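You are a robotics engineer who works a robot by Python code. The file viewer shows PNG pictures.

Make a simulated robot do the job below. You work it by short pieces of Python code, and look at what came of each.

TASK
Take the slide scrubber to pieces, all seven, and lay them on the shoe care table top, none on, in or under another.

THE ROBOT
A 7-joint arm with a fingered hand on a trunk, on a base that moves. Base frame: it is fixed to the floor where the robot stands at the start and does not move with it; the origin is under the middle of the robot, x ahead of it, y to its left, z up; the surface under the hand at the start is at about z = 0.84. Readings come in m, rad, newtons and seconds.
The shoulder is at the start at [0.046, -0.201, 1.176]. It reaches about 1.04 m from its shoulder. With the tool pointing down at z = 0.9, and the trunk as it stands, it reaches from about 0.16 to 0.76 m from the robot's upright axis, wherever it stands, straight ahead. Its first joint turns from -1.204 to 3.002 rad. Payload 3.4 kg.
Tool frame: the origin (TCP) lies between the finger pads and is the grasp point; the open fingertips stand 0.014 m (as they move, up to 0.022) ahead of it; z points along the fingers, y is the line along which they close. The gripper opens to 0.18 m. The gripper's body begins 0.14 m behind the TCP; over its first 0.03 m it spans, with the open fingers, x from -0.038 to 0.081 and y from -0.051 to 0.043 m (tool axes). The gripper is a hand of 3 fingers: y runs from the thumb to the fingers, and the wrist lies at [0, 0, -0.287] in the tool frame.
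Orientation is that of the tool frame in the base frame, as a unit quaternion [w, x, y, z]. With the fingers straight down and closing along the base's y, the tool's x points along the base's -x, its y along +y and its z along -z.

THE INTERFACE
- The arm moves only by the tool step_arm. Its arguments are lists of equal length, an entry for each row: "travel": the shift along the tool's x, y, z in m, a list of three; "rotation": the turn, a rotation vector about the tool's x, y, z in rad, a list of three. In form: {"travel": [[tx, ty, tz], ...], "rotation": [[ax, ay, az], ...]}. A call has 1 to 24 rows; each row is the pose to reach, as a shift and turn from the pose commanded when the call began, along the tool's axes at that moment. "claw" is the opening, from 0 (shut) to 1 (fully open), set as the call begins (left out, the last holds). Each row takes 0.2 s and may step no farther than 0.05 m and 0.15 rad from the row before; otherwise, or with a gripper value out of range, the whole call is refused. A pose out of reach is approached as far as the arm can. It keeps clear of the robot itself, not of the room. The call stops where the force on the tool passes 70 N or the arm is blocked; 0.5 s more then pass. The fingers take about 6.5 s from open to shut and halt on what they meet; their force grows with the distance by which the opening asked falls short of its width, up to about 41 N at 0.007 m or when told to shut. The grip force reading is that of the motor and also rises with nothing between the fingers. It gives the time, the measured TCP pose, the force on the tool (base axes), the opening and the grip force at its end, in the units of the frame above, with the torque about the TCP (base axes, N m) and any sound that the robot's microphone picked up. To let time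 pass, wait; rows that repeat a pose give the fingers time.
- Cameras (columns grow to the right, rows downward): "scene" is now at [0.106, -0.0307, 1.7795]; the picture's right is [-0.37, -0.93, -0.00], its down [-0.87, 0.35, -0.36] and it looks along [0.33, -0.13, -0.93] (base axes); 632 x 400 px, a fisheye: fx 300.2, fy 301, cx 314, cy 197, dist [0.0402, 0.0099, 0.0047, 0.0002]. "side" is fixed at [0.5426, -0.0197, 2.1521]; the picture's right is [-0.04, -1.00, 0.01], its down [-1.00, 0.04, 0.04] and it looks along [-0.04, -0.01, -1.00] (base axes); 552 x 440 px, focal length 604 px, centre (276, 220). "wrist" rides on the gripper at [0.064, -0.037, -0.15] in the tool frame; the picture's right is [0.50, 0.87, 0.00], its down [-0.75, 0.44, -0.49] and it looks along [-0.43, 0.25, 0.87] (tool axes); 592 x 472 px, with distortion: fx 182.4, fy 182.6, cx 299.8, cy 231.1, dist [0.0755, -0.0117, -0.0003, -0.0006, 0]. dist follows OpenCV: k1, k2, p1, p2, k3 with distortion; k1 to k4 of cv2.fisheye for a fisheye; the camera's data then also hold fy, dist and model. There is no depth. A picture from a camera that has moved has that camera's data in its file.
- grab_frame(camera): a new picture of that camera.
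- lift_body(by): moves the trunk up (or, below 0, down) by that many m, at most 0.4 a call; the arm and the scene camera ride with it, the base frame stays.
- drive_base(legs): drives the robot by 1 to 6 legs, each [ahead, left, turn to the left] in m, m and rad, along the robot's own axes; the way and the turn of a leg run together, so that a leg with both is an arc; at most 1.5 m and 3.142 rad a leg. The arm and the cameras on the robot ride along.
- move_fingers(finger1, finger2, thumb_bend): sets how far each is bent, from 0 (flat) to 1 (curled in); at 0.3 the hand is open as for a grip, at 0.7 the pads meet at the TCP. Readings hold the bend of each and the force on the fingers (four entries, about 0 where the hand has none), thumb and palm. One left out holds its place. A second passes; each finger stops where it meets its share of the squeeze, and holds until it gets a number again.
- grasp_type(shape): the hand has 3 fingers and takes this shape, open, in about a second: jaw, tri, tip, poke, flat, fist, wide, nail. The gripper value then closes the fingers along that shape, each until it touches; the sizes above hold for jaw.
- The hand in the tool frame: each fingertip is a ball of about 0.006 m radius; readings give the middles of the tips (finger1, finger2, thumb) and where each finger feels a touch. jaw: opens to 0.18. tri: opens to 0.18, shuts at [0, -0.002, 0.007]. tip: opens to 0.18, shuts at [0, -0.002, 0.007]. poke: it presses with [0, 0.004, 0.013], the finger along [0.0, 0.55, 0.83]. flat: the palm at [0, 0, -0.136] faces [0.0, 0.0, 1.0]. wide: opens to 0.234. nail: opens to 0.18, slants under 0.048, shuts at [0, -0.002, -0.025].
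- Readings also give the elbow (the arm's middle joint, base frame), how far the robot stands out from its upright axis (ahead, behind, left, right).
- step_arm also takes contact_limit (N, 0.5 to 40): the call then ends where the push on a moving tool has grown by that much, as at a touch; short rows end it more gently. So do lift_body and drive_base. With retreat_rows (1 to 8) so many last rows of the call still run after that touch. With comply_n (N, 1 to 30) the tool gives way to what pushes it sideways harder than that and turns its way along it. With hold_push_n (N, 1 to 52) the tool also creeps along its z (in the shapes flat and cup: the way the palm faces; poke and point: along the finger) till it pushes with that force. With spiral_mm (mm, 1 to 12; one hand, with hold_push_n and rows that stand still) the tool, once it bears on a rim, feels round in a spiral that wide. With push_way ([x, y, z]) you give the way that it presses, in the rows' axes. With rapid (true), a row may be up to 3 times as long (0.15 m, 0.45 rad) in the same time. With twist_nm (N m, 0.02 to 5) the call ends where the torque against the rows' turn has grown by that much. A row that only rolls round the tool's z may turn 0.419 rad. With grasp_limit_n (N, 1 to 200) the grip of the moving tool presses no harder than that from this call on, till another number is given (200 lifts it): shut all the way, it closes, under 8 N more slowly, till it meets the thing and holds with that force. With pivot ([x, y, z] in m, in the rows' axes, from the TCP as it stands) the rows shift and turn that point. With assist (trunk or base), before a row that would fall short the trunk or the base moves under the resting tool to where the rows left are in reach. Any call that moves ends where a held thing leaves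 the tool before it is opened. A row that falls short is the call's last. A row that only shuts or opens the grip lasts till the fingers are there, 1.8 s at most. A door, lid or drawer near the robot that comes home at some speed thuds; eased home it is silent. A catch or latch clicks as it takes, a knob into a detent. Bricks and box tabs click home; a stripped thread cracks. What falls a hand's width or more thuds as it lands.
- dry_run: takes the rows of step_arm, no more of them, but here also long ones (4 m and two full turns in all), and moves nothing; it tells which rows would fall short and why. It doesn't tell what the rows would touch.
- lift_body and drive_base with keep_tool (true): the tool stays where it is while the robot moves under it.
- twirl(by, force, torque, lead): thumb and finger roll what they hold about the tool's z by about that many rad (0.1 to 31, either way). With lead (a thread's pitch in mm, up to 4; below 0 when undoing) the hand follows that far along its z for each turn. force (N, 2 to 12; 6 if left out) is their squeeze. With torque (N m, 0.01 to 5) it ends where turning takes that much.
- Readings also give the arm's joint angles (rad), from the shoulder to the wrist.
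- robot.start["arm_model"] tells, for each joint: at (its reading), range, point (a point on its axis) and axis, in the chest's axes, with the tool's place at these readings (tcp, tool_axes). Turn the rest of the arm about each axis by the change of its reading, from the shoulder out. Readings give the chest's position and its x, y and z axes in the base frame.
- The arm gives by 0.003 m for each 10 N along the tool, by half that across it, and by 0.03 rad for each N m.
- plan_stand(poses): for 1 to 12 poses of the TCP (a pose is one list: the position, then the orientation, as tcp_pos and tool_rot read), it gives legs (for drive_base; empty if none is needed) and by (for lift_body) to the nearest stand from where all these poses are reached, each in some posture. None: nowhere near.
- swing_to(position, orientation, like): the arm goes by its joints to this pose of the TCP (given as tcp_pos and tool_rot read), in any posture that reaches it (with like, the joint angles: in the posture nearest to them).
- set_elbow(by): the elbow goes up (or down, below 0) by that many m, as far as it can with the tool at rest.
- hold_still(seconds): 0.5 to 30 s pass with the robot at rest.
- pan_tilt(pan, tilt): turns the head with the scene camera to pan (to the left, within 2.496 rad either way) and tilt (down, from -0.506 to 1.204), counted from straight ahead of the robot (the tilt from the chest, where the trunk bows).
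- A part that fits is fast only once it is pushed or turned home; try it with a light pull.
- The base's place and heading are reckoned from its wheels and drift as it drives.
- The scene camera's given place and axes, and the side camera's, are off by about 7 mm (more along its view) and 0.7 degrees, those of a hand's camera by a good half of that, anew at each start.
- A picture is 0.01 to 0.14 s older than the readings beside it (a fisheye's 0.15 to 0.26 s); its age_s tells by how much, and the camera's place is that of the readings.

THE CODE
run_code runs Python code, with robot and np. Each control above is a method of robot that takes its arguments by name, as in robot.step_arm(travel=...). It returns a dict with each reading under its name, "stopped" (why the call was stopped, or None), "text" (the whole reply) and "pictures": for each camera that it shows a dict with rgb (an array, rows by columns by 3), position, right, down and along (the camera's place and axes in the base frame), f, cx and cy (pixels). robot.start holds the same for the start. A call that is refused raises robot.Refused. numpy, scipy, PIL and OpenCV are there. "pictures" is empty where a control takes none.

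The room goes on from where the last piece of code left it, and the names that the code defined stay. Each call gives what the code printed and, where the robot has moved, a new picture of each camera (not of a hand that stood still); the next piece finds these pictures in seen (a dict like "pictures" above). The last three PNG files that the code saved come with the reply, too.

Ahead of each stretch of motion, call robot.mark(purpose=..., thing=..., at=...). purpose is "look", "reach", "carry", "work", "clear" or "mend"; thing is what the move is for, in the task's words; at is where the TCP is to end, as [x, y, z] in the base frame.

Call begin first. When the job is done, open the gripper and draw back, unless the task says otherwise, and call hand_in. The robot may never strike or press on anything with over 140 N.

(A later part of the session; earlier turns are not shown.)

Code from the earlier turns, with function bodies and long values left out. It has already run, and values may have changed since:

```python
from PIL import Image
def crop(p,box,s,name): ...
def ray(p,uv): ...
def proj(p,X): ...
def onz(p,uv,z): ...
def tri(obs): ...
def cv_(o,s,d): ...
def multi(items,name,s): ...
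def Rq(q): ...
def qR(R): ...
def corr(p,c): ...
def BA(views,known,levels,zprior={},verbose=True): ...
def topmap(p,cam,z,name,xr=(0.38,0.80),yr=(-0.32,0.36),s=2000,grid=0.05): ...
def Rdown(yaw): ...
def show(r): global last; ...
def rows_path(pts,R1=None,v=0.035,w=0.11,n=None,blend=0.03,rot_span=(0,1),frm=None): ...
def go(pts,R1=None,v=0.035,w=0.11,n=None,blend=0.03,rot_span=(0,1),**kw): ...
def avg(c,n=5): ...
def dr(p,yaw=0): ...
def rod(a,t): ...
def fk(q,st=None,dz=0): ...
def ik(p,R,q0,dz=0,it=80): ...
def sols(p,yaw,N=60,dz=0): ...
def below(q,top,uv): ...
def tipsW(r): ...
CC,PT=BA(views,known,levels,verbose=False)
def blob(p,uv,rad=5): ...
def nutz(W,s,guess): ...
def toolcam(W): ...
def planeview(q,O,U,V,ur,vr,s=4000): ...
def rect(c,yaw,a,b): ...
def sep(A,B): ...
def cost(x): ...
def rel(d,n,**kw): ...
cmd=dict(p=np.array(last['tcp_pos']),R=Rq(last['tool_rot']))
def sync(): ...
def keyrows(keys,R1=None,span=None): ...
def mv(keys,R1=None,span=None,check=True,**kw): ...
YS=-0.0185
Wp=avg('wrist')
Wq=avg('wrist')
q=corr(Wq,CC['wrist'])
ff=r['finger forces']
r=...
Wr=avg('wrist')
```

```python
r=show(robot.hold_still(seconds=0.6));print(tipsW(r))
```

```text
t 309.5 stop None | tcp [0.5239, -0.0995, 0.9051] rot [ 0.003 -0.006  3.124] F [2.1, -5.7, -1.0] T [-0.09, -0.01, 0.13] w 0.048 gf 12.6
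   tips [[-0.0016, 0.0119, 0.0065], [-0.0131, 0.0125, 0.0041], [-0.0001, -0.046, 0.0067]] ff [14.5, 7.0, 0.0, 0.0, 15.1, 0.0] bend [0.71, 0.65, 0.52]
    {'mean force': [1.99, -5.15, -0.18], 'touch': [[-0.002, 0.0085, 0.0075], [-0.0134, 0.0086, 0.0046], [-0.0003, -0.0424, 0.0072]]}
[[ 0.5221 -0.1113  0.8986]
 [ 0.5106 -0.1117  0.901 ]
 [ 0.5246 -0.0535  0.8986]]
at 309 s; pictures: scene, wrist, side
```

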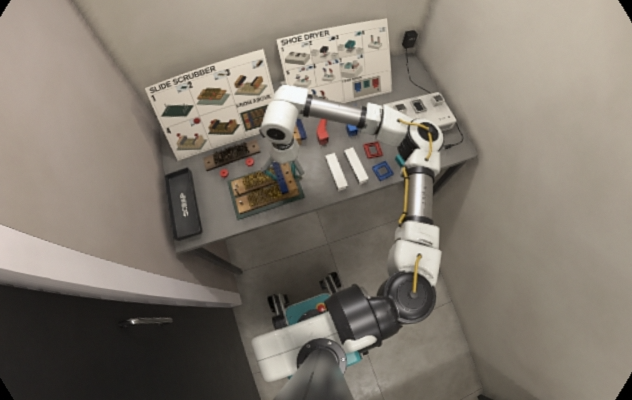

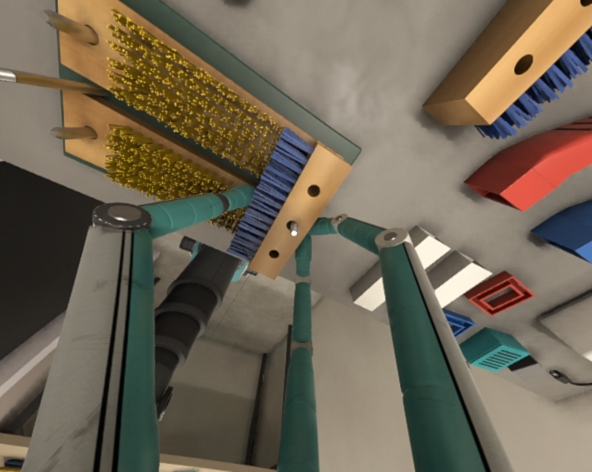

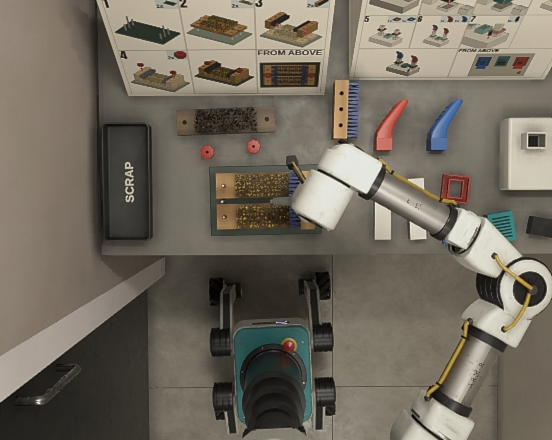

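```python
robot.mark(purpose='carry',thing='right side brush of the slide scrubber',at=[0.675,-0.099,0.883])
c=cmd['p'].copy()
r=mv([(2,[c[0]+0.0003,c[1]-0.0028,c[2]+0.004]),(17,[c[0]+0.0003,c[1]-0.0028,0.988])],contact_limit=10)
Wr=avg('wrist');multi([(Wq,(200,100,400,320)),(Wr,(200,100,400,320))],'a.png',3.5)
Image.fromarray(planeview(toolcam(Wr),[0,0,-0.006],[0,1,0],[-1,0,0],(-0.07,0.07),(-0.08,0.08),5000)).save('b.png')
```

```text
t 313.8 stop None | tcp [0.5264, -0.1021, 0.9882] rot [ 0.009 -0.     3.128] F [-0.2, -0.2, -1.3] T [-0.04, 0.03, -0.01] w 0.0501 gf 12.5
   tips [[-0.0037, 0.0075, 0.0065], [-0.0174, 0.0072, 0.0049], [0.0, -0.05, 0.0072]] ff [12.8, 6.6, 0.0, 0.1, 19.5, 0.1] bend [0.72, 0.65, 0.5]
    {'touch': [[-0.0038, 0.0045, 0.0076], [-0.0174, 0.0033, 0.0046], [0.0004, -0.0466, 0.0067]], "joints allow a turn about the tool's z of": [3.491, -2.443]}
at 314 s; pictures: scene, wrist, side, a.png, b.png
```

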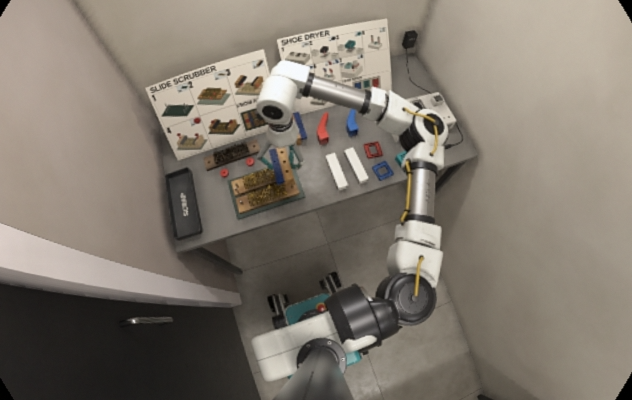

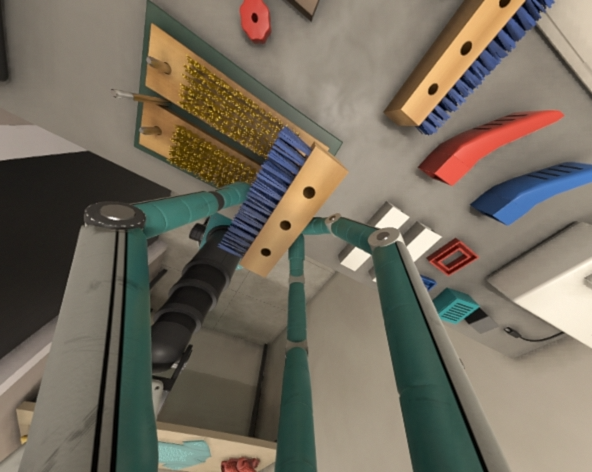

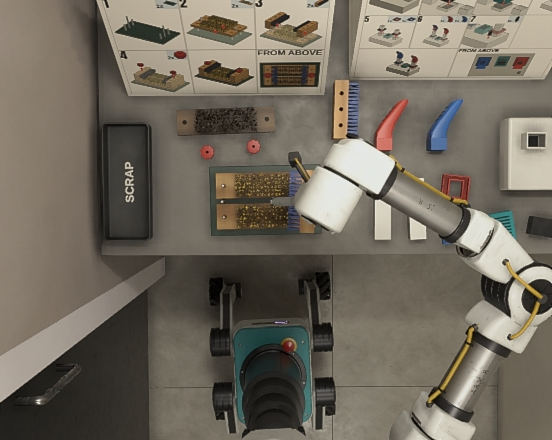

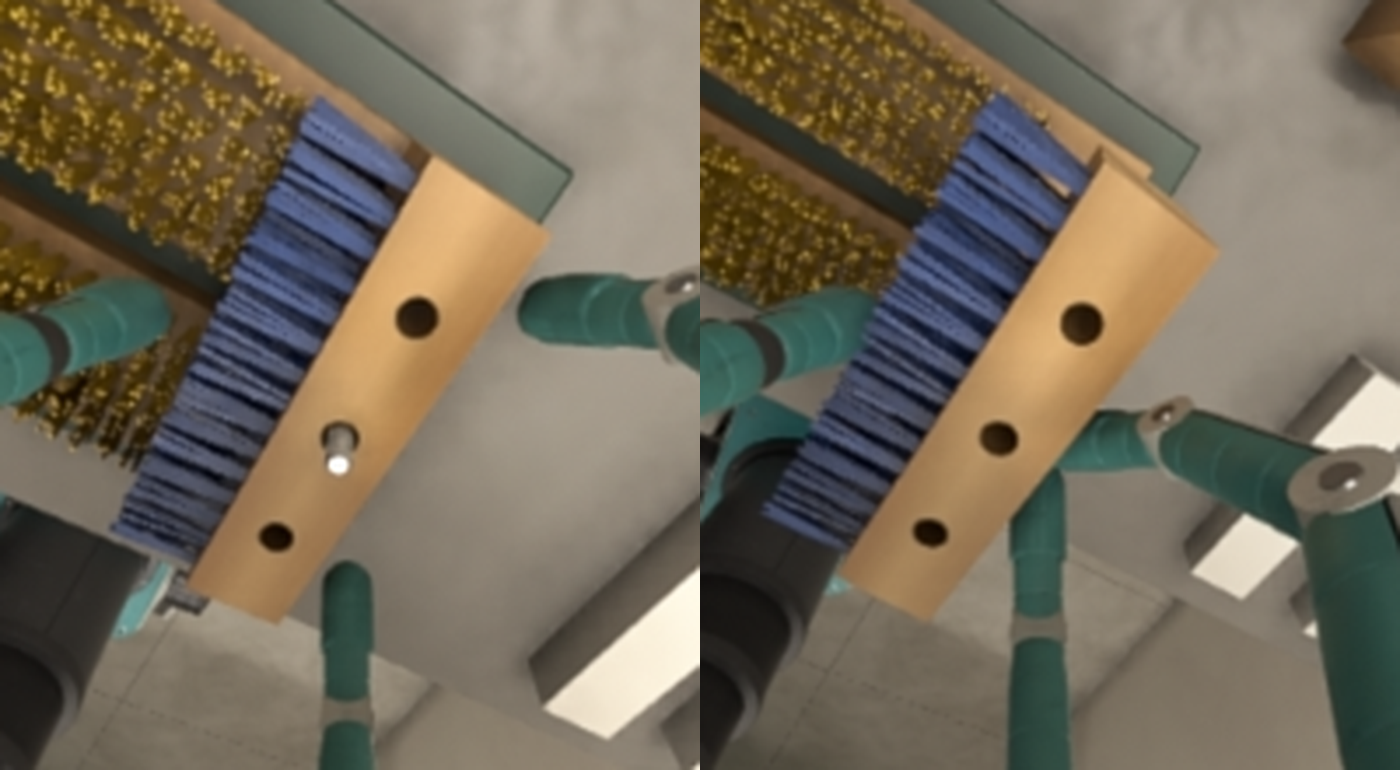

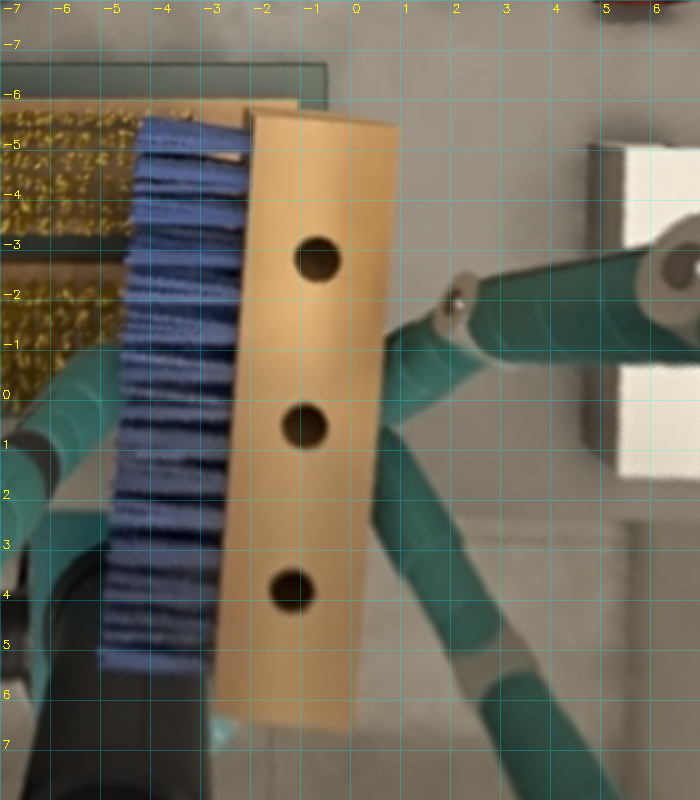

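```python
robot.mark(purpose='carry',thing='right side brush of the slide scrubber',at=[0.678,-0.102,0.883])
r=mv([(6,[0.63,-0.102,0.984]),(10,[0.677,-0.102,0.95]),(16,[0.678,-0.102,0.896])],Rdown(np.pi+0.03))
Ws=avg('wrist');q=corr(Ws,CC['wrist'])
Image.fromarray(np.hstack([planeview(q,[0,0,z],[0,-1,0],[-1,0,0],(0.0,0.2),(-0.8,-0.57),3500) for z in (0.839,r['tcp_pos'][2]+0.006)])).save('b.png')
```

```text
t 317.3 stop None | tcp [0.6771, -0.102, 0.8952] rot [-0.009  0.003 -3.114] F [-0.2, -0.3, -0.5] T [-0.02, 0.0, 0.03] w 0.0504 gf 13.3
   tips [[-0.0037, 0.0075, 0.0065], [-0.0171, 0.0068, 0.0041], [0.0, -0.05, 0.0072]] ff [13.0, 6.2, 0.0, 0.0, 19.3, 0.1] bend [0.72, 0.65, 0.5]
    {'touch': [[-0.0035, 0.0042, 0.0075], [-0.0169, 0.0029, 0.0043], [0.0, -0.047, 0.0066]], "joints allow a turn about the tool's z of": [4.014, -1.92]}
at 317 s; pictures: scene, wrist, side, b.png
```

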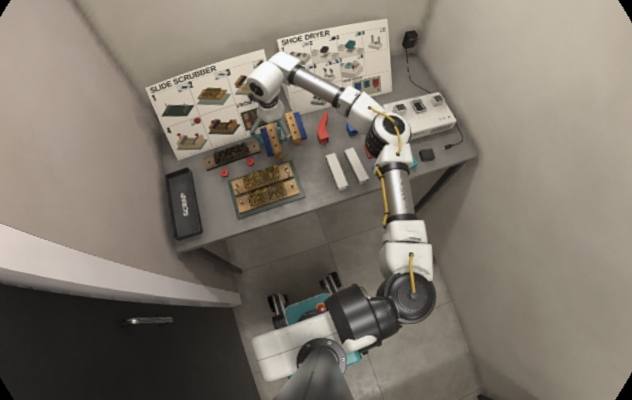

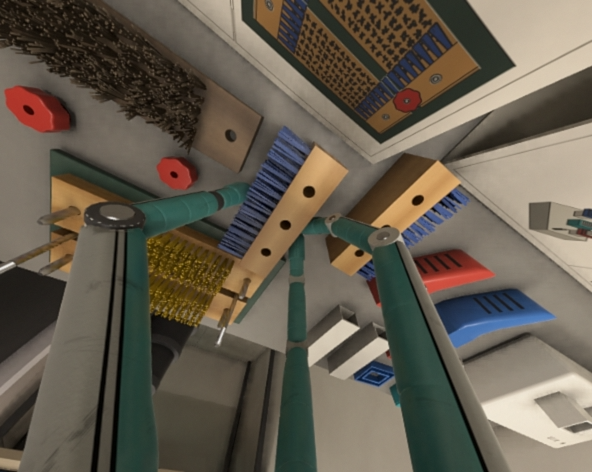

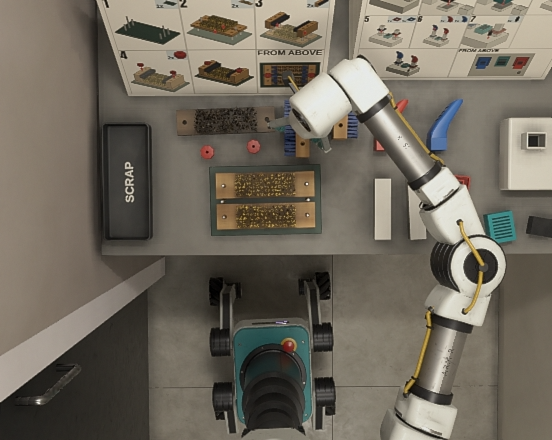

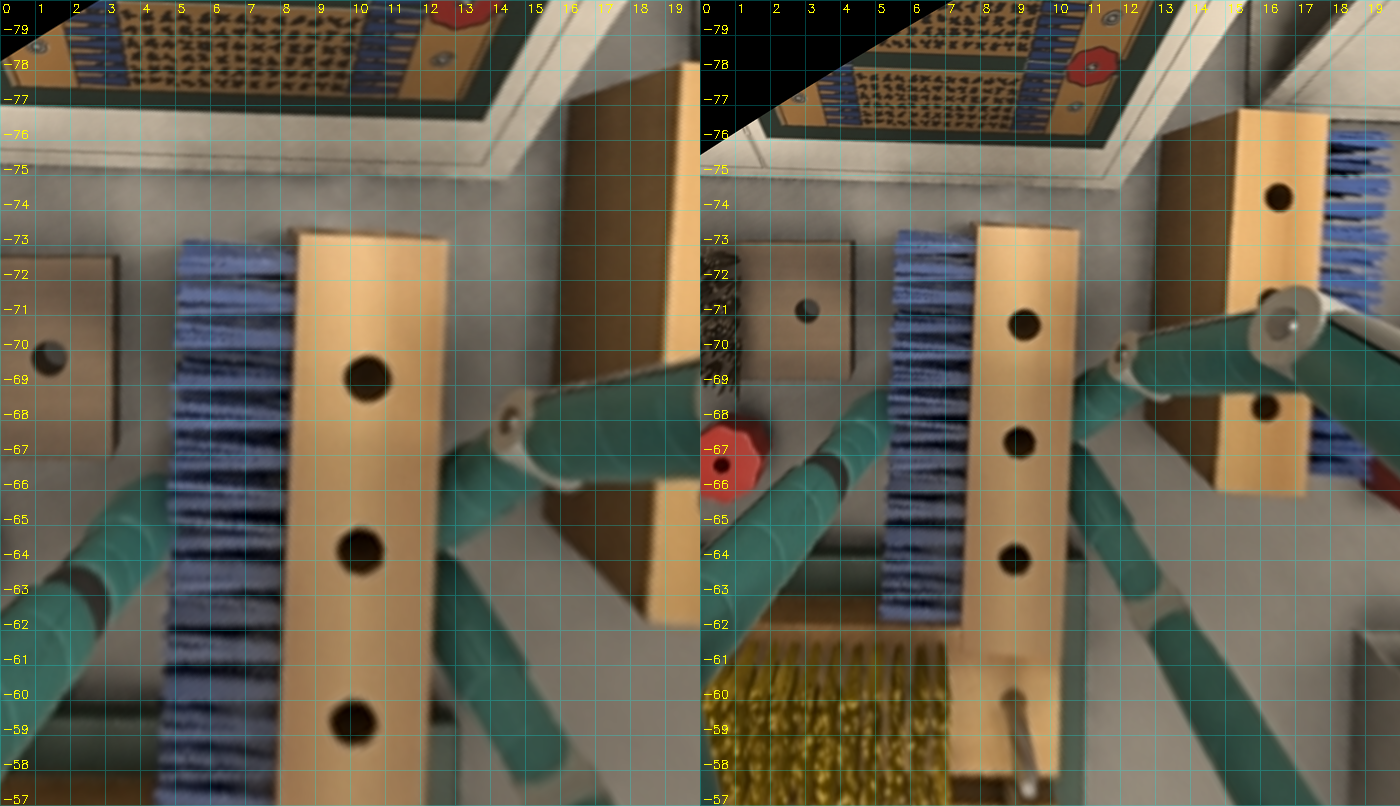

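```python
r=mv([(2,[0.678,-0.102,0.890]),(9,[0.678,-0.102,0.876])],contact_limit=4)
if r['stopped'] and r['tcp_pos'][2]<0.8865:
    robot.mark(purpose='clear',thing='right side brush of the slide scrubber',at=[0.678,-0.102,0.95])
    r=rel([0,0,0],1,claw=0.57)
Wt=avg('wrist');crop(Wt,(0,120,380,380),3.5,'a.png');print(tipsW(r))
Tt=avg('side');topmap(Tt,'side',0.883,'b.png',xr=(0.43,0.63),yr=(-0.15,0.13),s=4500,grid=0.02)
```

```text
t 319.6 stop stopped in row 9: the force on the tool changed by as much as was asked; the commanded pose now lies on the row's line, as far along as the tool got | tcp [0.6758, -0.1023, 0.8801] rot [-0.009  0.006 -3.114] F [-1.0, 1.3, -0.8] T [-0.02, -0.02, 0.02] w 0.0504 gf 13.1
   tips [[-0.0037, 0.0075, 0.0065], [-0.0171, 0.0068, 0.0041], [0.0, -0.05, 0.0072]] ff [13.2, 6.5, 0.0, 0.1, 19.3, 0.0] bend [0.72, 0.65, 0.5]
    {'touch': [[-0.0042, 0.004, 0.0082], [-0.0166, 0.0031, 0.0054], [0.0004, -0.0474, 0.0071]], "joints allow a turn about the tool's z of": [4.014, -1.92], 'stopped in row 9': "the force on the tool changed by as much as was asked; the commanded pose now lies on the row's line, as far along as the tool got"}
t 321.5 stop None | tcp [0.6776, -0.1023, 0.8796] rot [-0.009  0.003 -3.114] F [0.4, -0.8, 1.1] T [0.04, 0.01, 0.01] w 0.1118 gf 0.0
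   tips [[0.0502, 0.0284, 0.0066], [-0.0504, 0.0281, 0.0074], [-0.0002, -0.0686, 0.0074]] ff [0.0, 0.0, 0.1, 0.0, 0.1, 0.1] bend [0.47, 0.47, 0.43]
    {'mean force': [-0.12, -0.18, -0.03], "joints allow a turn about the tool's z of": [4.014, -1.92]}
[[ 0.7285 -0.1293  0.8726]
 [ 0.628  -0.1318  0.8724]
 [ 0.6754 -0.0337  0.8723]]
at 322 s; pictures: scene, wrist, side, a.png, b.png
```

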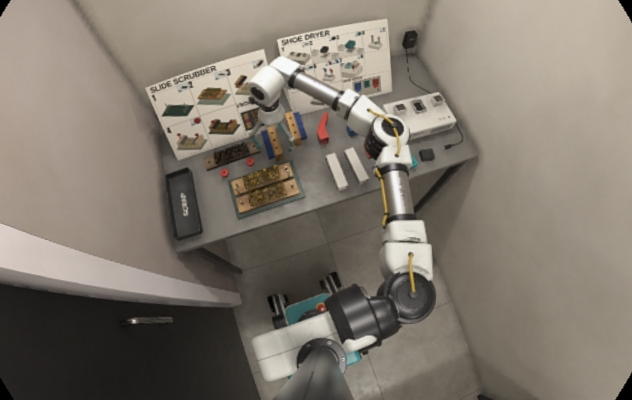

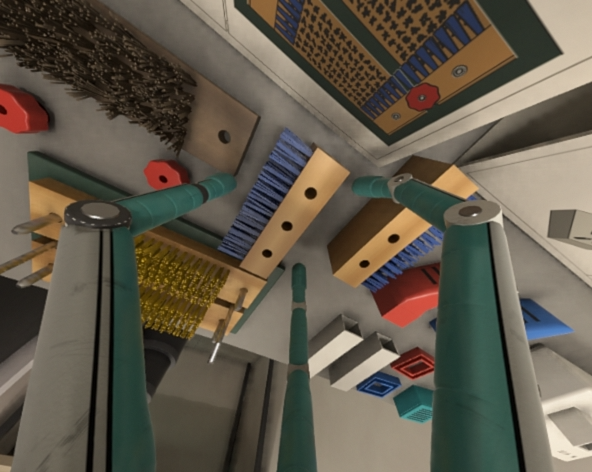

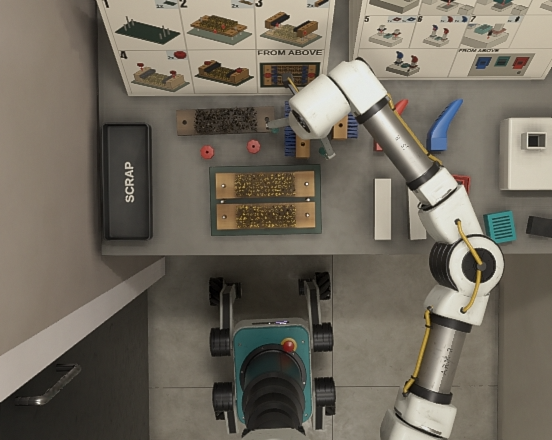

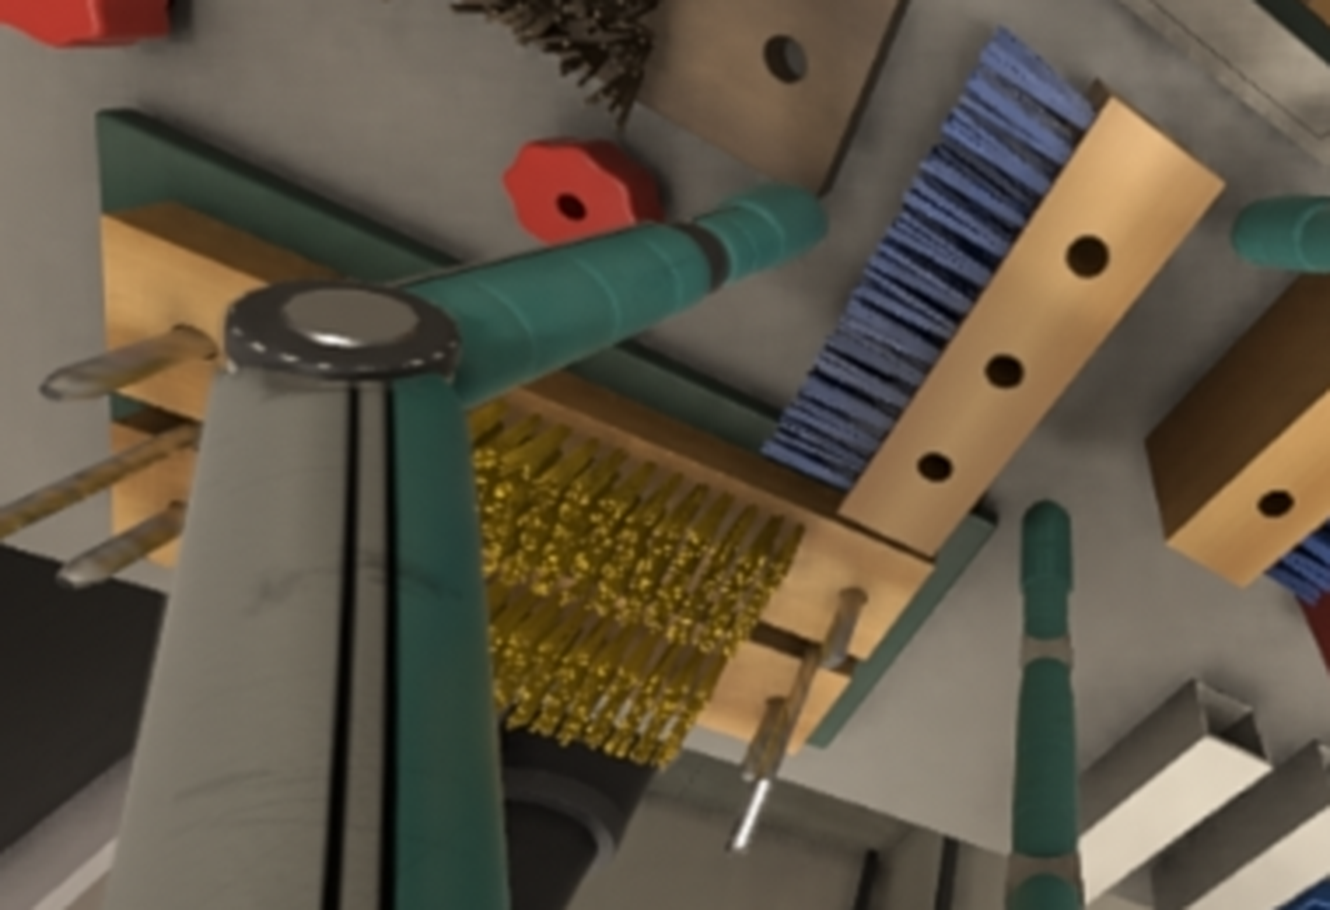

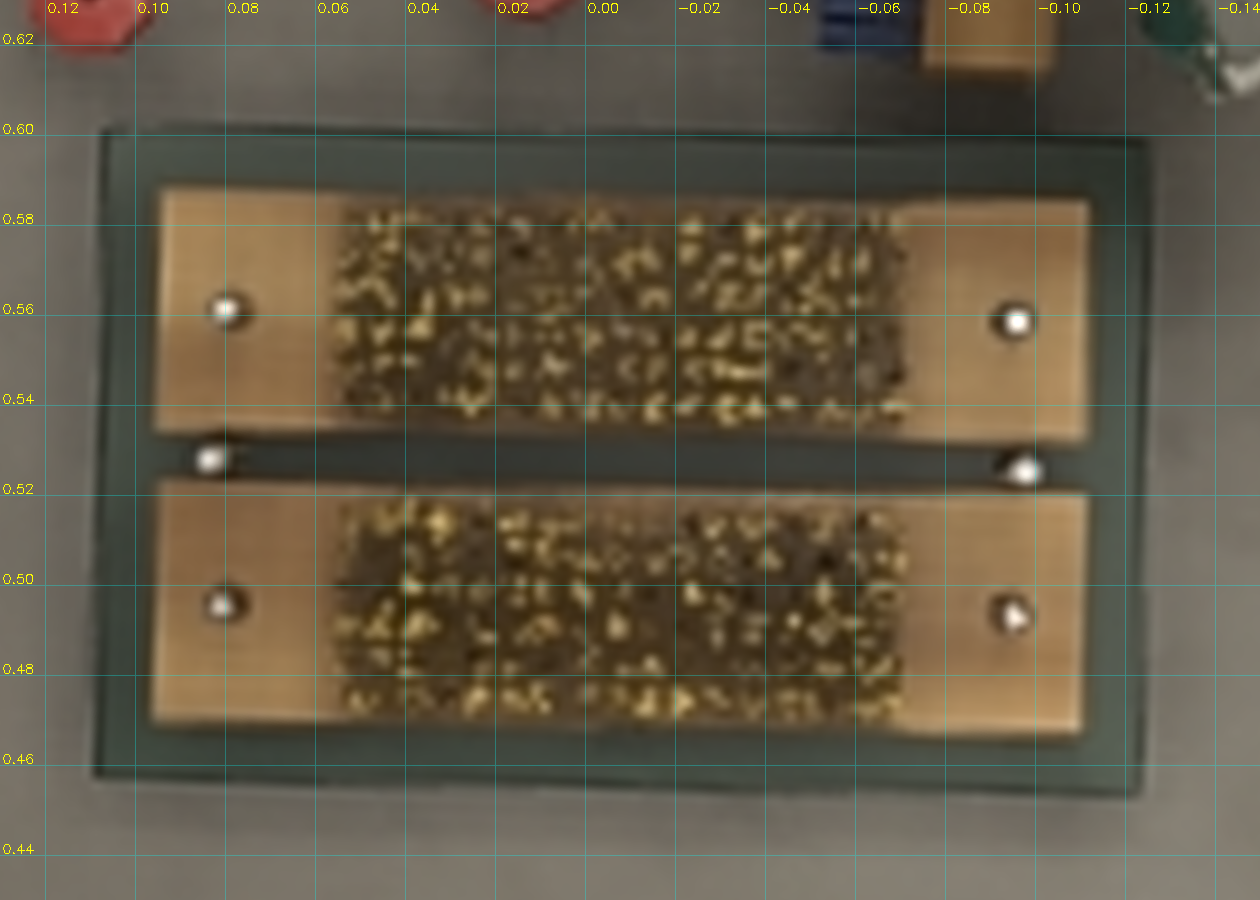

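```python
sync()
robot.mark(purpose='reach',thing='near sole brush of the slide scrubber',at=[0.4855,-0.007,0.881])
r=mv([(4,[0.6776,-0.102,0.925]),(9,[0.61,-0.065,0.968]),(17,[0.487,-0.007,0.955]),(22,[0.4855,-0.007,0.905])],Rdown(np.pi/2+YS),span=(4,18))
r=show(robot.move_fingers(finger1=0.49,finger2=0.49,thumb_bend=0.553))
Wu=avg('wrist',8);q=corr(Wu,CC['wrist']);print(tipsW(r))
Image.fromarray(planeview(q,[0,0,0.883],[0,-1,0],[-1,0,0],(-0.12,0.13),(-0.61,-0.43),5500)).save('a.png')
Image.fromarray(planeview(q,[0,0,0.8605],[0,-1,0],[-1,0,0],(-0.12,0.13),(-0.61,-0.43),5500)).save('b.png')
```

```text
t 326.7 stop None | tcp [0.4822, -0.0072, 0.907] rot [-0.004 -0.004  1.562] F [0.5, 0.1, -0.3] T [0.0, -0.03, -0.03] w 0.102 gf 0.1
   tips [[0.0502, 0.0284, 0.0066], [-0.0504, 0.0281, 0.0074], [-0.0006, -0.0579, 0.0071]] ff [0.0, 0.1, 0.0, 0.1, 0.1, 0.0] bend [0.47, 0.47, 0.47]
    {"joints allow a turn about the tool's z of": [1.745, -4.189]}
t 327.5 stop None | tcp [0.4822, -0.0071, 0.9069] rot [-0.004 -0.004  1.562] F [-0.2, 0.1, 0.7] T [0.02, 0.0, -0.02] w 0.0676 gf 0.0
   tips [[0.0469, 0.0259, 0.007], [-0.0472, 0.0271, 0.0075], [0.0002, -0.041, 0.0069]] ff [0.1, 0.0, 0.1, 0.0, 0.0, 0.0] bend [0.49, 0.49, 0.55]
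    {'mean force': [0.23, 0.02, -0.22]}
[[ 0.4559 -0.0538  0.8998]
 [ 0.4555  0.0403  0.8992]
 [ 0.5232 -0.0076  0.9002]]
at 328 s; pictures: scene, wrist, side, a.png, b.png
```

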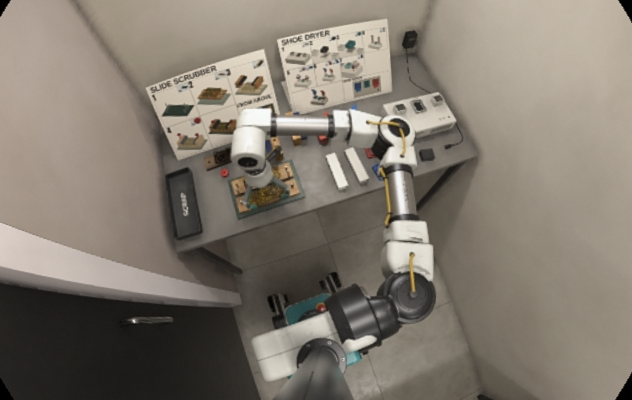

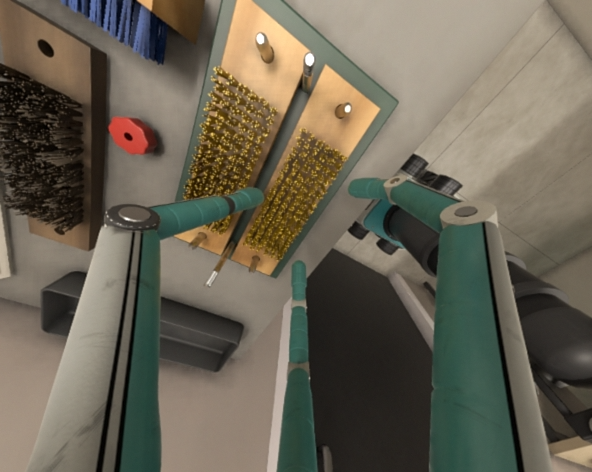

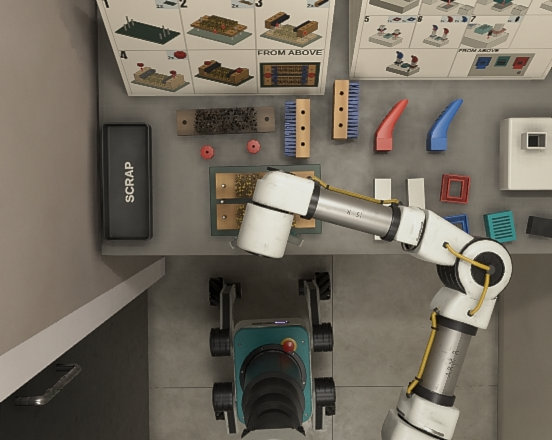

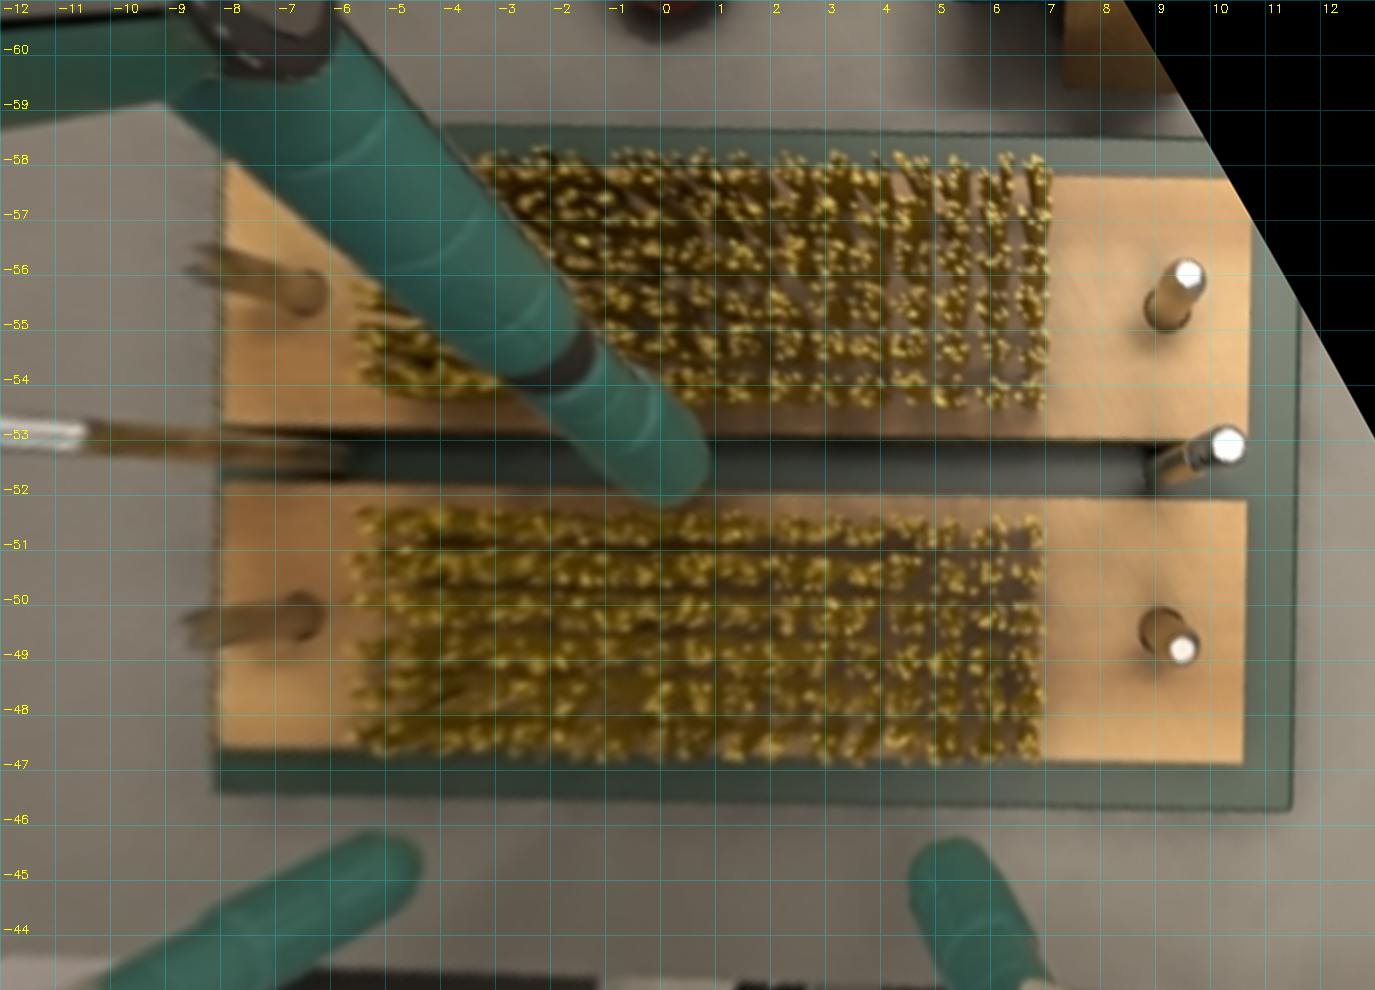

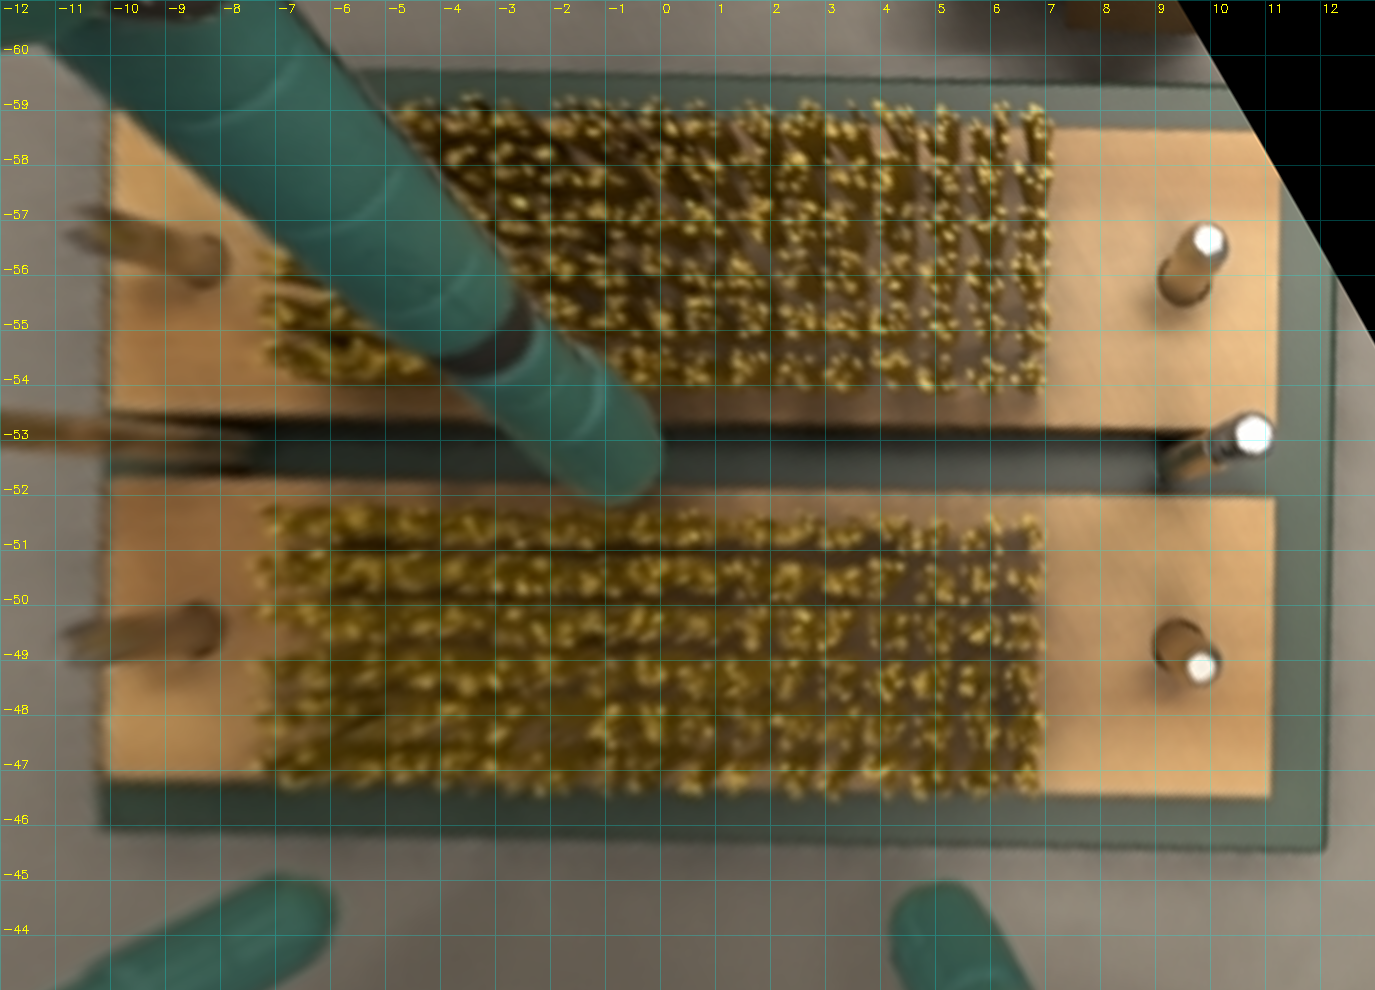

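```python
r=mv([(8,[0.485,-0.007,0.8805])],contact_limit=5,grasp_limit_n=16)
print(tipsW(r))
Wv=avg('wrist',8);q=corr(Wv,CC['wrist'])
Image.fromarray(planeview(q,[0,0,0.883],[0,-1,0],[-1,0,0],(-0.12,0.13),(-0.61,-0.43),5500)).save('a.png')
```

```text
t 329.5 stop None | tcp [0.4831, -0.006, 0.8798] rot [-0.004 -0.004  1.562] F [-0.1, 0.3, 0.0] T [0.0, 0.0, -0.01] w 0.0676 gf 0.1
   tips [[0.0469, 0.0259, 0.007], [-0.0472, 0.0271, 0.0075], [0.0002, -0.041, 0.0069]] ff [0.0, 0.0, 0.0, 0.1, 0.0, 0.1] bend [0.49, 0.49, 0.55]
    {"joints allow a turn about the tool's z of": [1.745, -4.189]}
[[ 0.4568 -0.0527  0.8727]
 [ 0.4564  0.0414  0.8721]
 [ 0.5241 -0.0065  0.8731]]
at 330 s; pictures: scene, wrist, side, a.png
```

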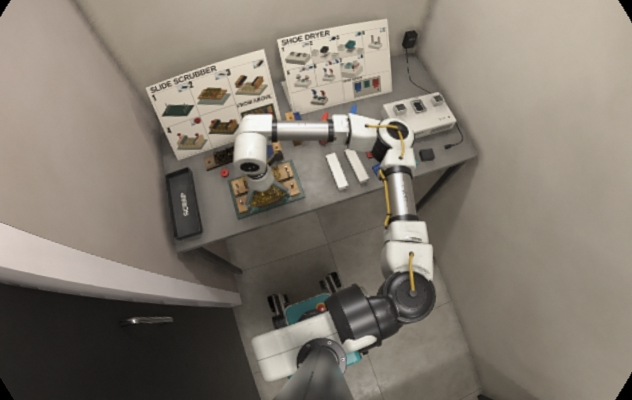

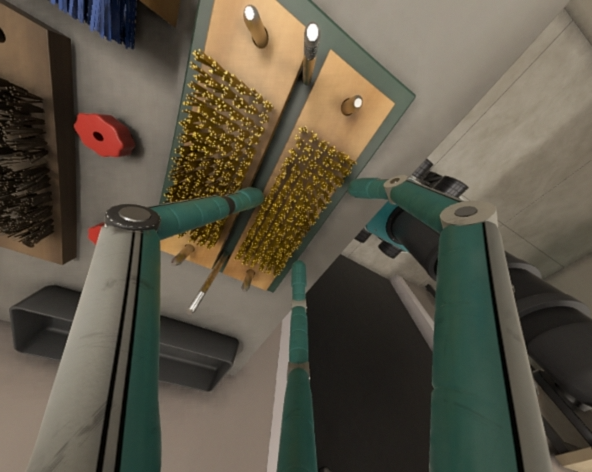

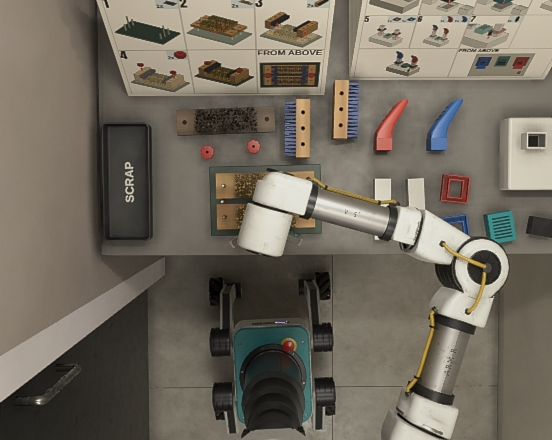

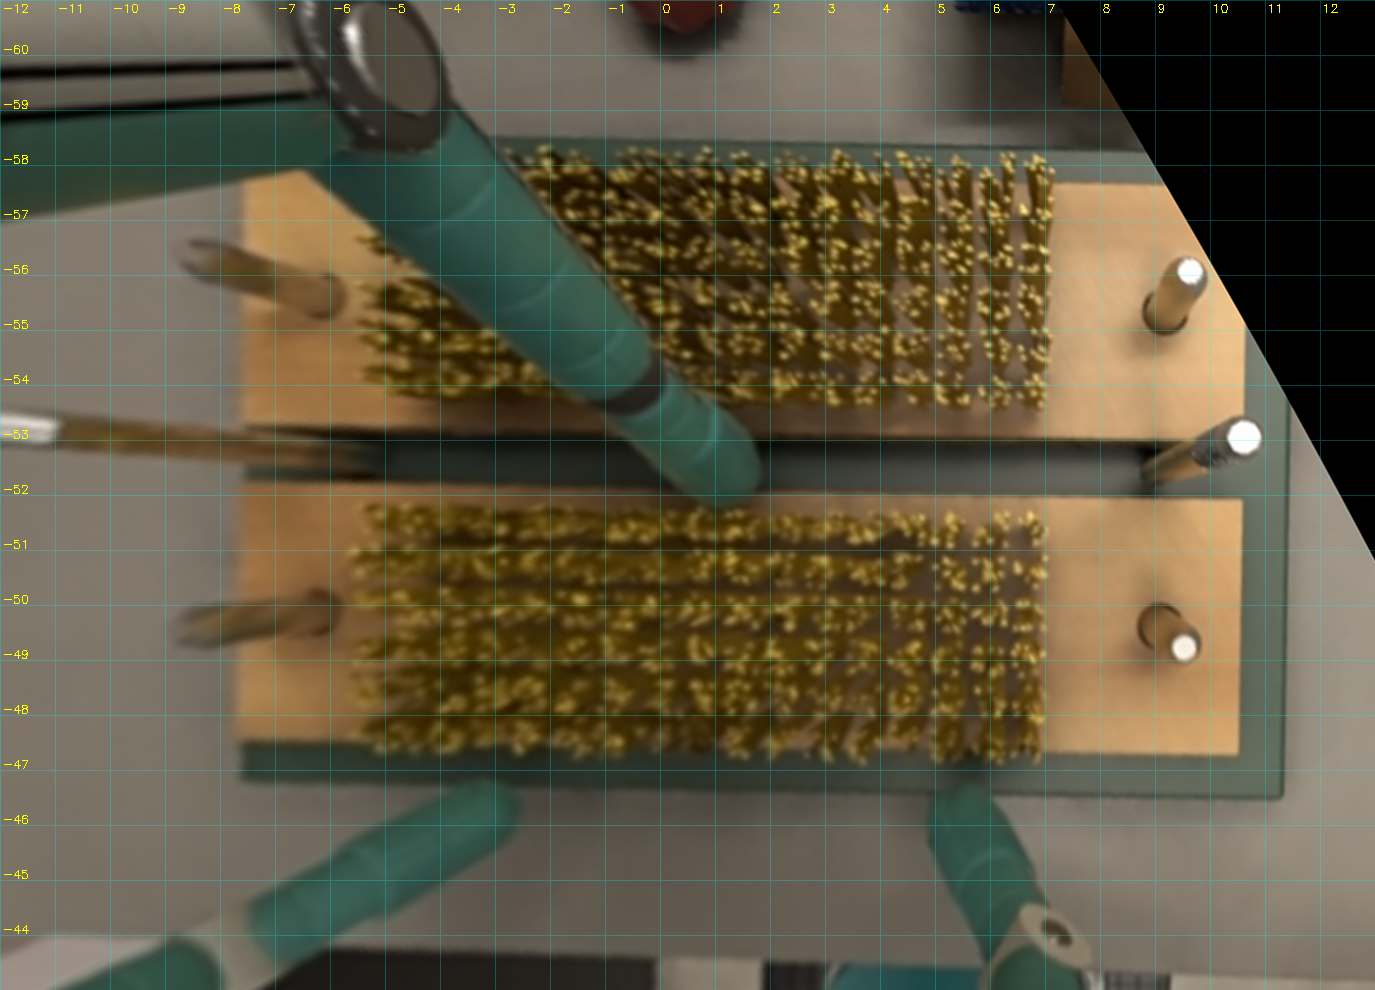

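```python
r=show(robot.move_fingers(finger1=0.635,finger2=0.635,thumb_bend=0.62));print(tipsW(r))
Ww=avg('wrist',8);q=corr(Ww,CC['wrist'])
Image.fromarray(planeview(q,[0,0,0.883],[0,-1,0],[-1,0,0],(-0.12,0.13),(-0.61,-0.43),5500)).save('a.png')
```

```text
t 330.9 stop None | tcp [0.4846, -0.0068, 0.8804] rot [-0.007 -0.009  1.559] F [4.0, 0.8, 2.3] T [0.02, 0.0, -0.03] w 0.0474 gf 6.6
   tips [[0.0288, 0.0186, 0.0088], [-0.0291, 0.0175, 0.0088], [0.0003, -0.0371, 0.0089]] ff [3.6, 3.3, 0.0, 0.1, 7.3, 0.0] bend [0.57, 0.58, 0.58]
    {'mean force': [2.22, 0.01, 1.2], 'touch': [[0.0302, 0.0152, 0.0113], [-0.0302, 0.0138, 0.012], [-0.0005, -0.0331, 0.0093]]}
[[ 0.4658 -0.0354  0.8714]
 [ 0.4675  0.0225  0.8715]
 [ 0.5218 -0.0075  0.8719]]
at 331 s; pictures: scene, wrist, side, a.png
```

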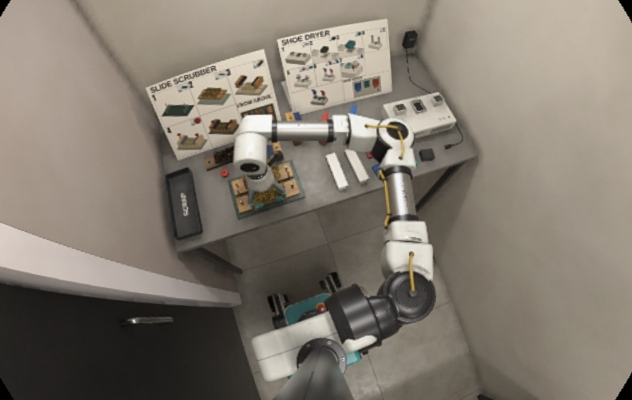

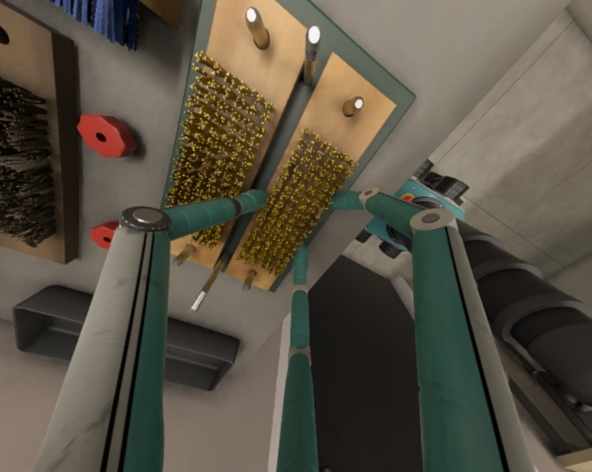

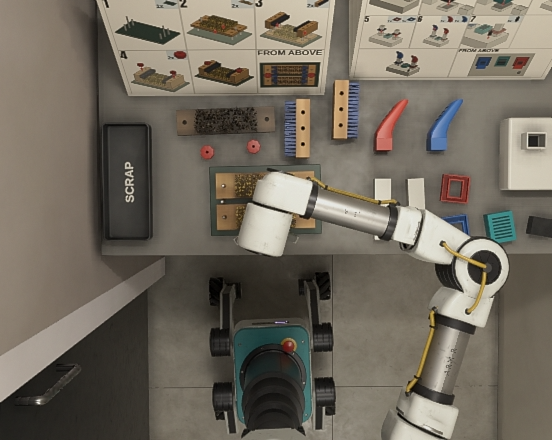

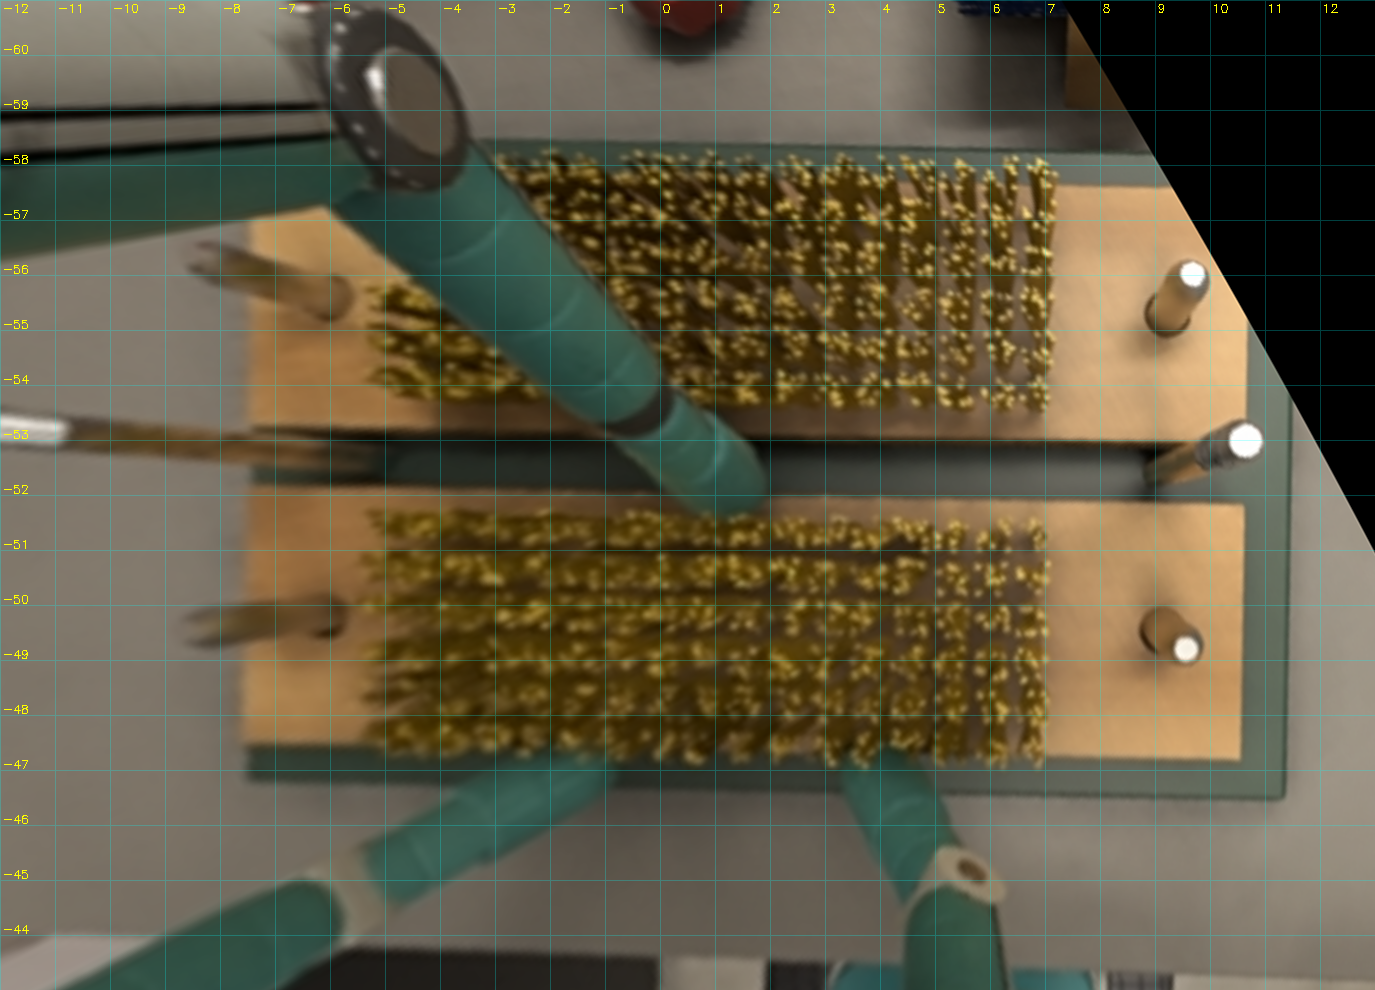

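```python
robot.mark(purpose='carry',thing='near sole brush of the slide scrubber',at=[0.54,0.162,0.873])
r=mv([(2,[0.4858,-0.007,0.884]),(12,[0.4858,-0.007,0.932])],contact_limit=8)
Wx=avg('wrist',8);Sx=avg('scene')
Image.fromarray(np.vstack([planeview(toolcam(W),[0,0,0.02],[1,0,0],[0,1,0],(-0.13,0.13),(-0.07,0.04),4500) for W in (Ww,Wx)])).save('a.png');crop(Sx,(190,125,320,230),9,'b.png')
```

```text
t 334.0 stop None | tcp [0.4848, -0.0071, 0.9311] rot [-0.007 -0.007  1.559] F [0.4, -0.2, -1.4] T [-0.02, -0.01, -0.02] w 0.049 gf 5.1
   tips [[0.0329, 0.0202, 0.0101], [-0.0317, 0.0197, 0.0096], [0.0003, -0.0351, 0.0084]] ff [2.9, 2.8, 0.0, 0.0, 5.6, 0.0] bend [0.56, 0.56, 0.58]
    {'touch': [[0.0327, 0.0152, 0.0093], [-0.0308, 0.0138, 0.009], [0.0, -0.0306, 0.0092]], "joints allow a turn about the tool's z of": [1.745, -4.189]}
at 334 s; pictures: scene, wrist, side, a.png, b.png
```

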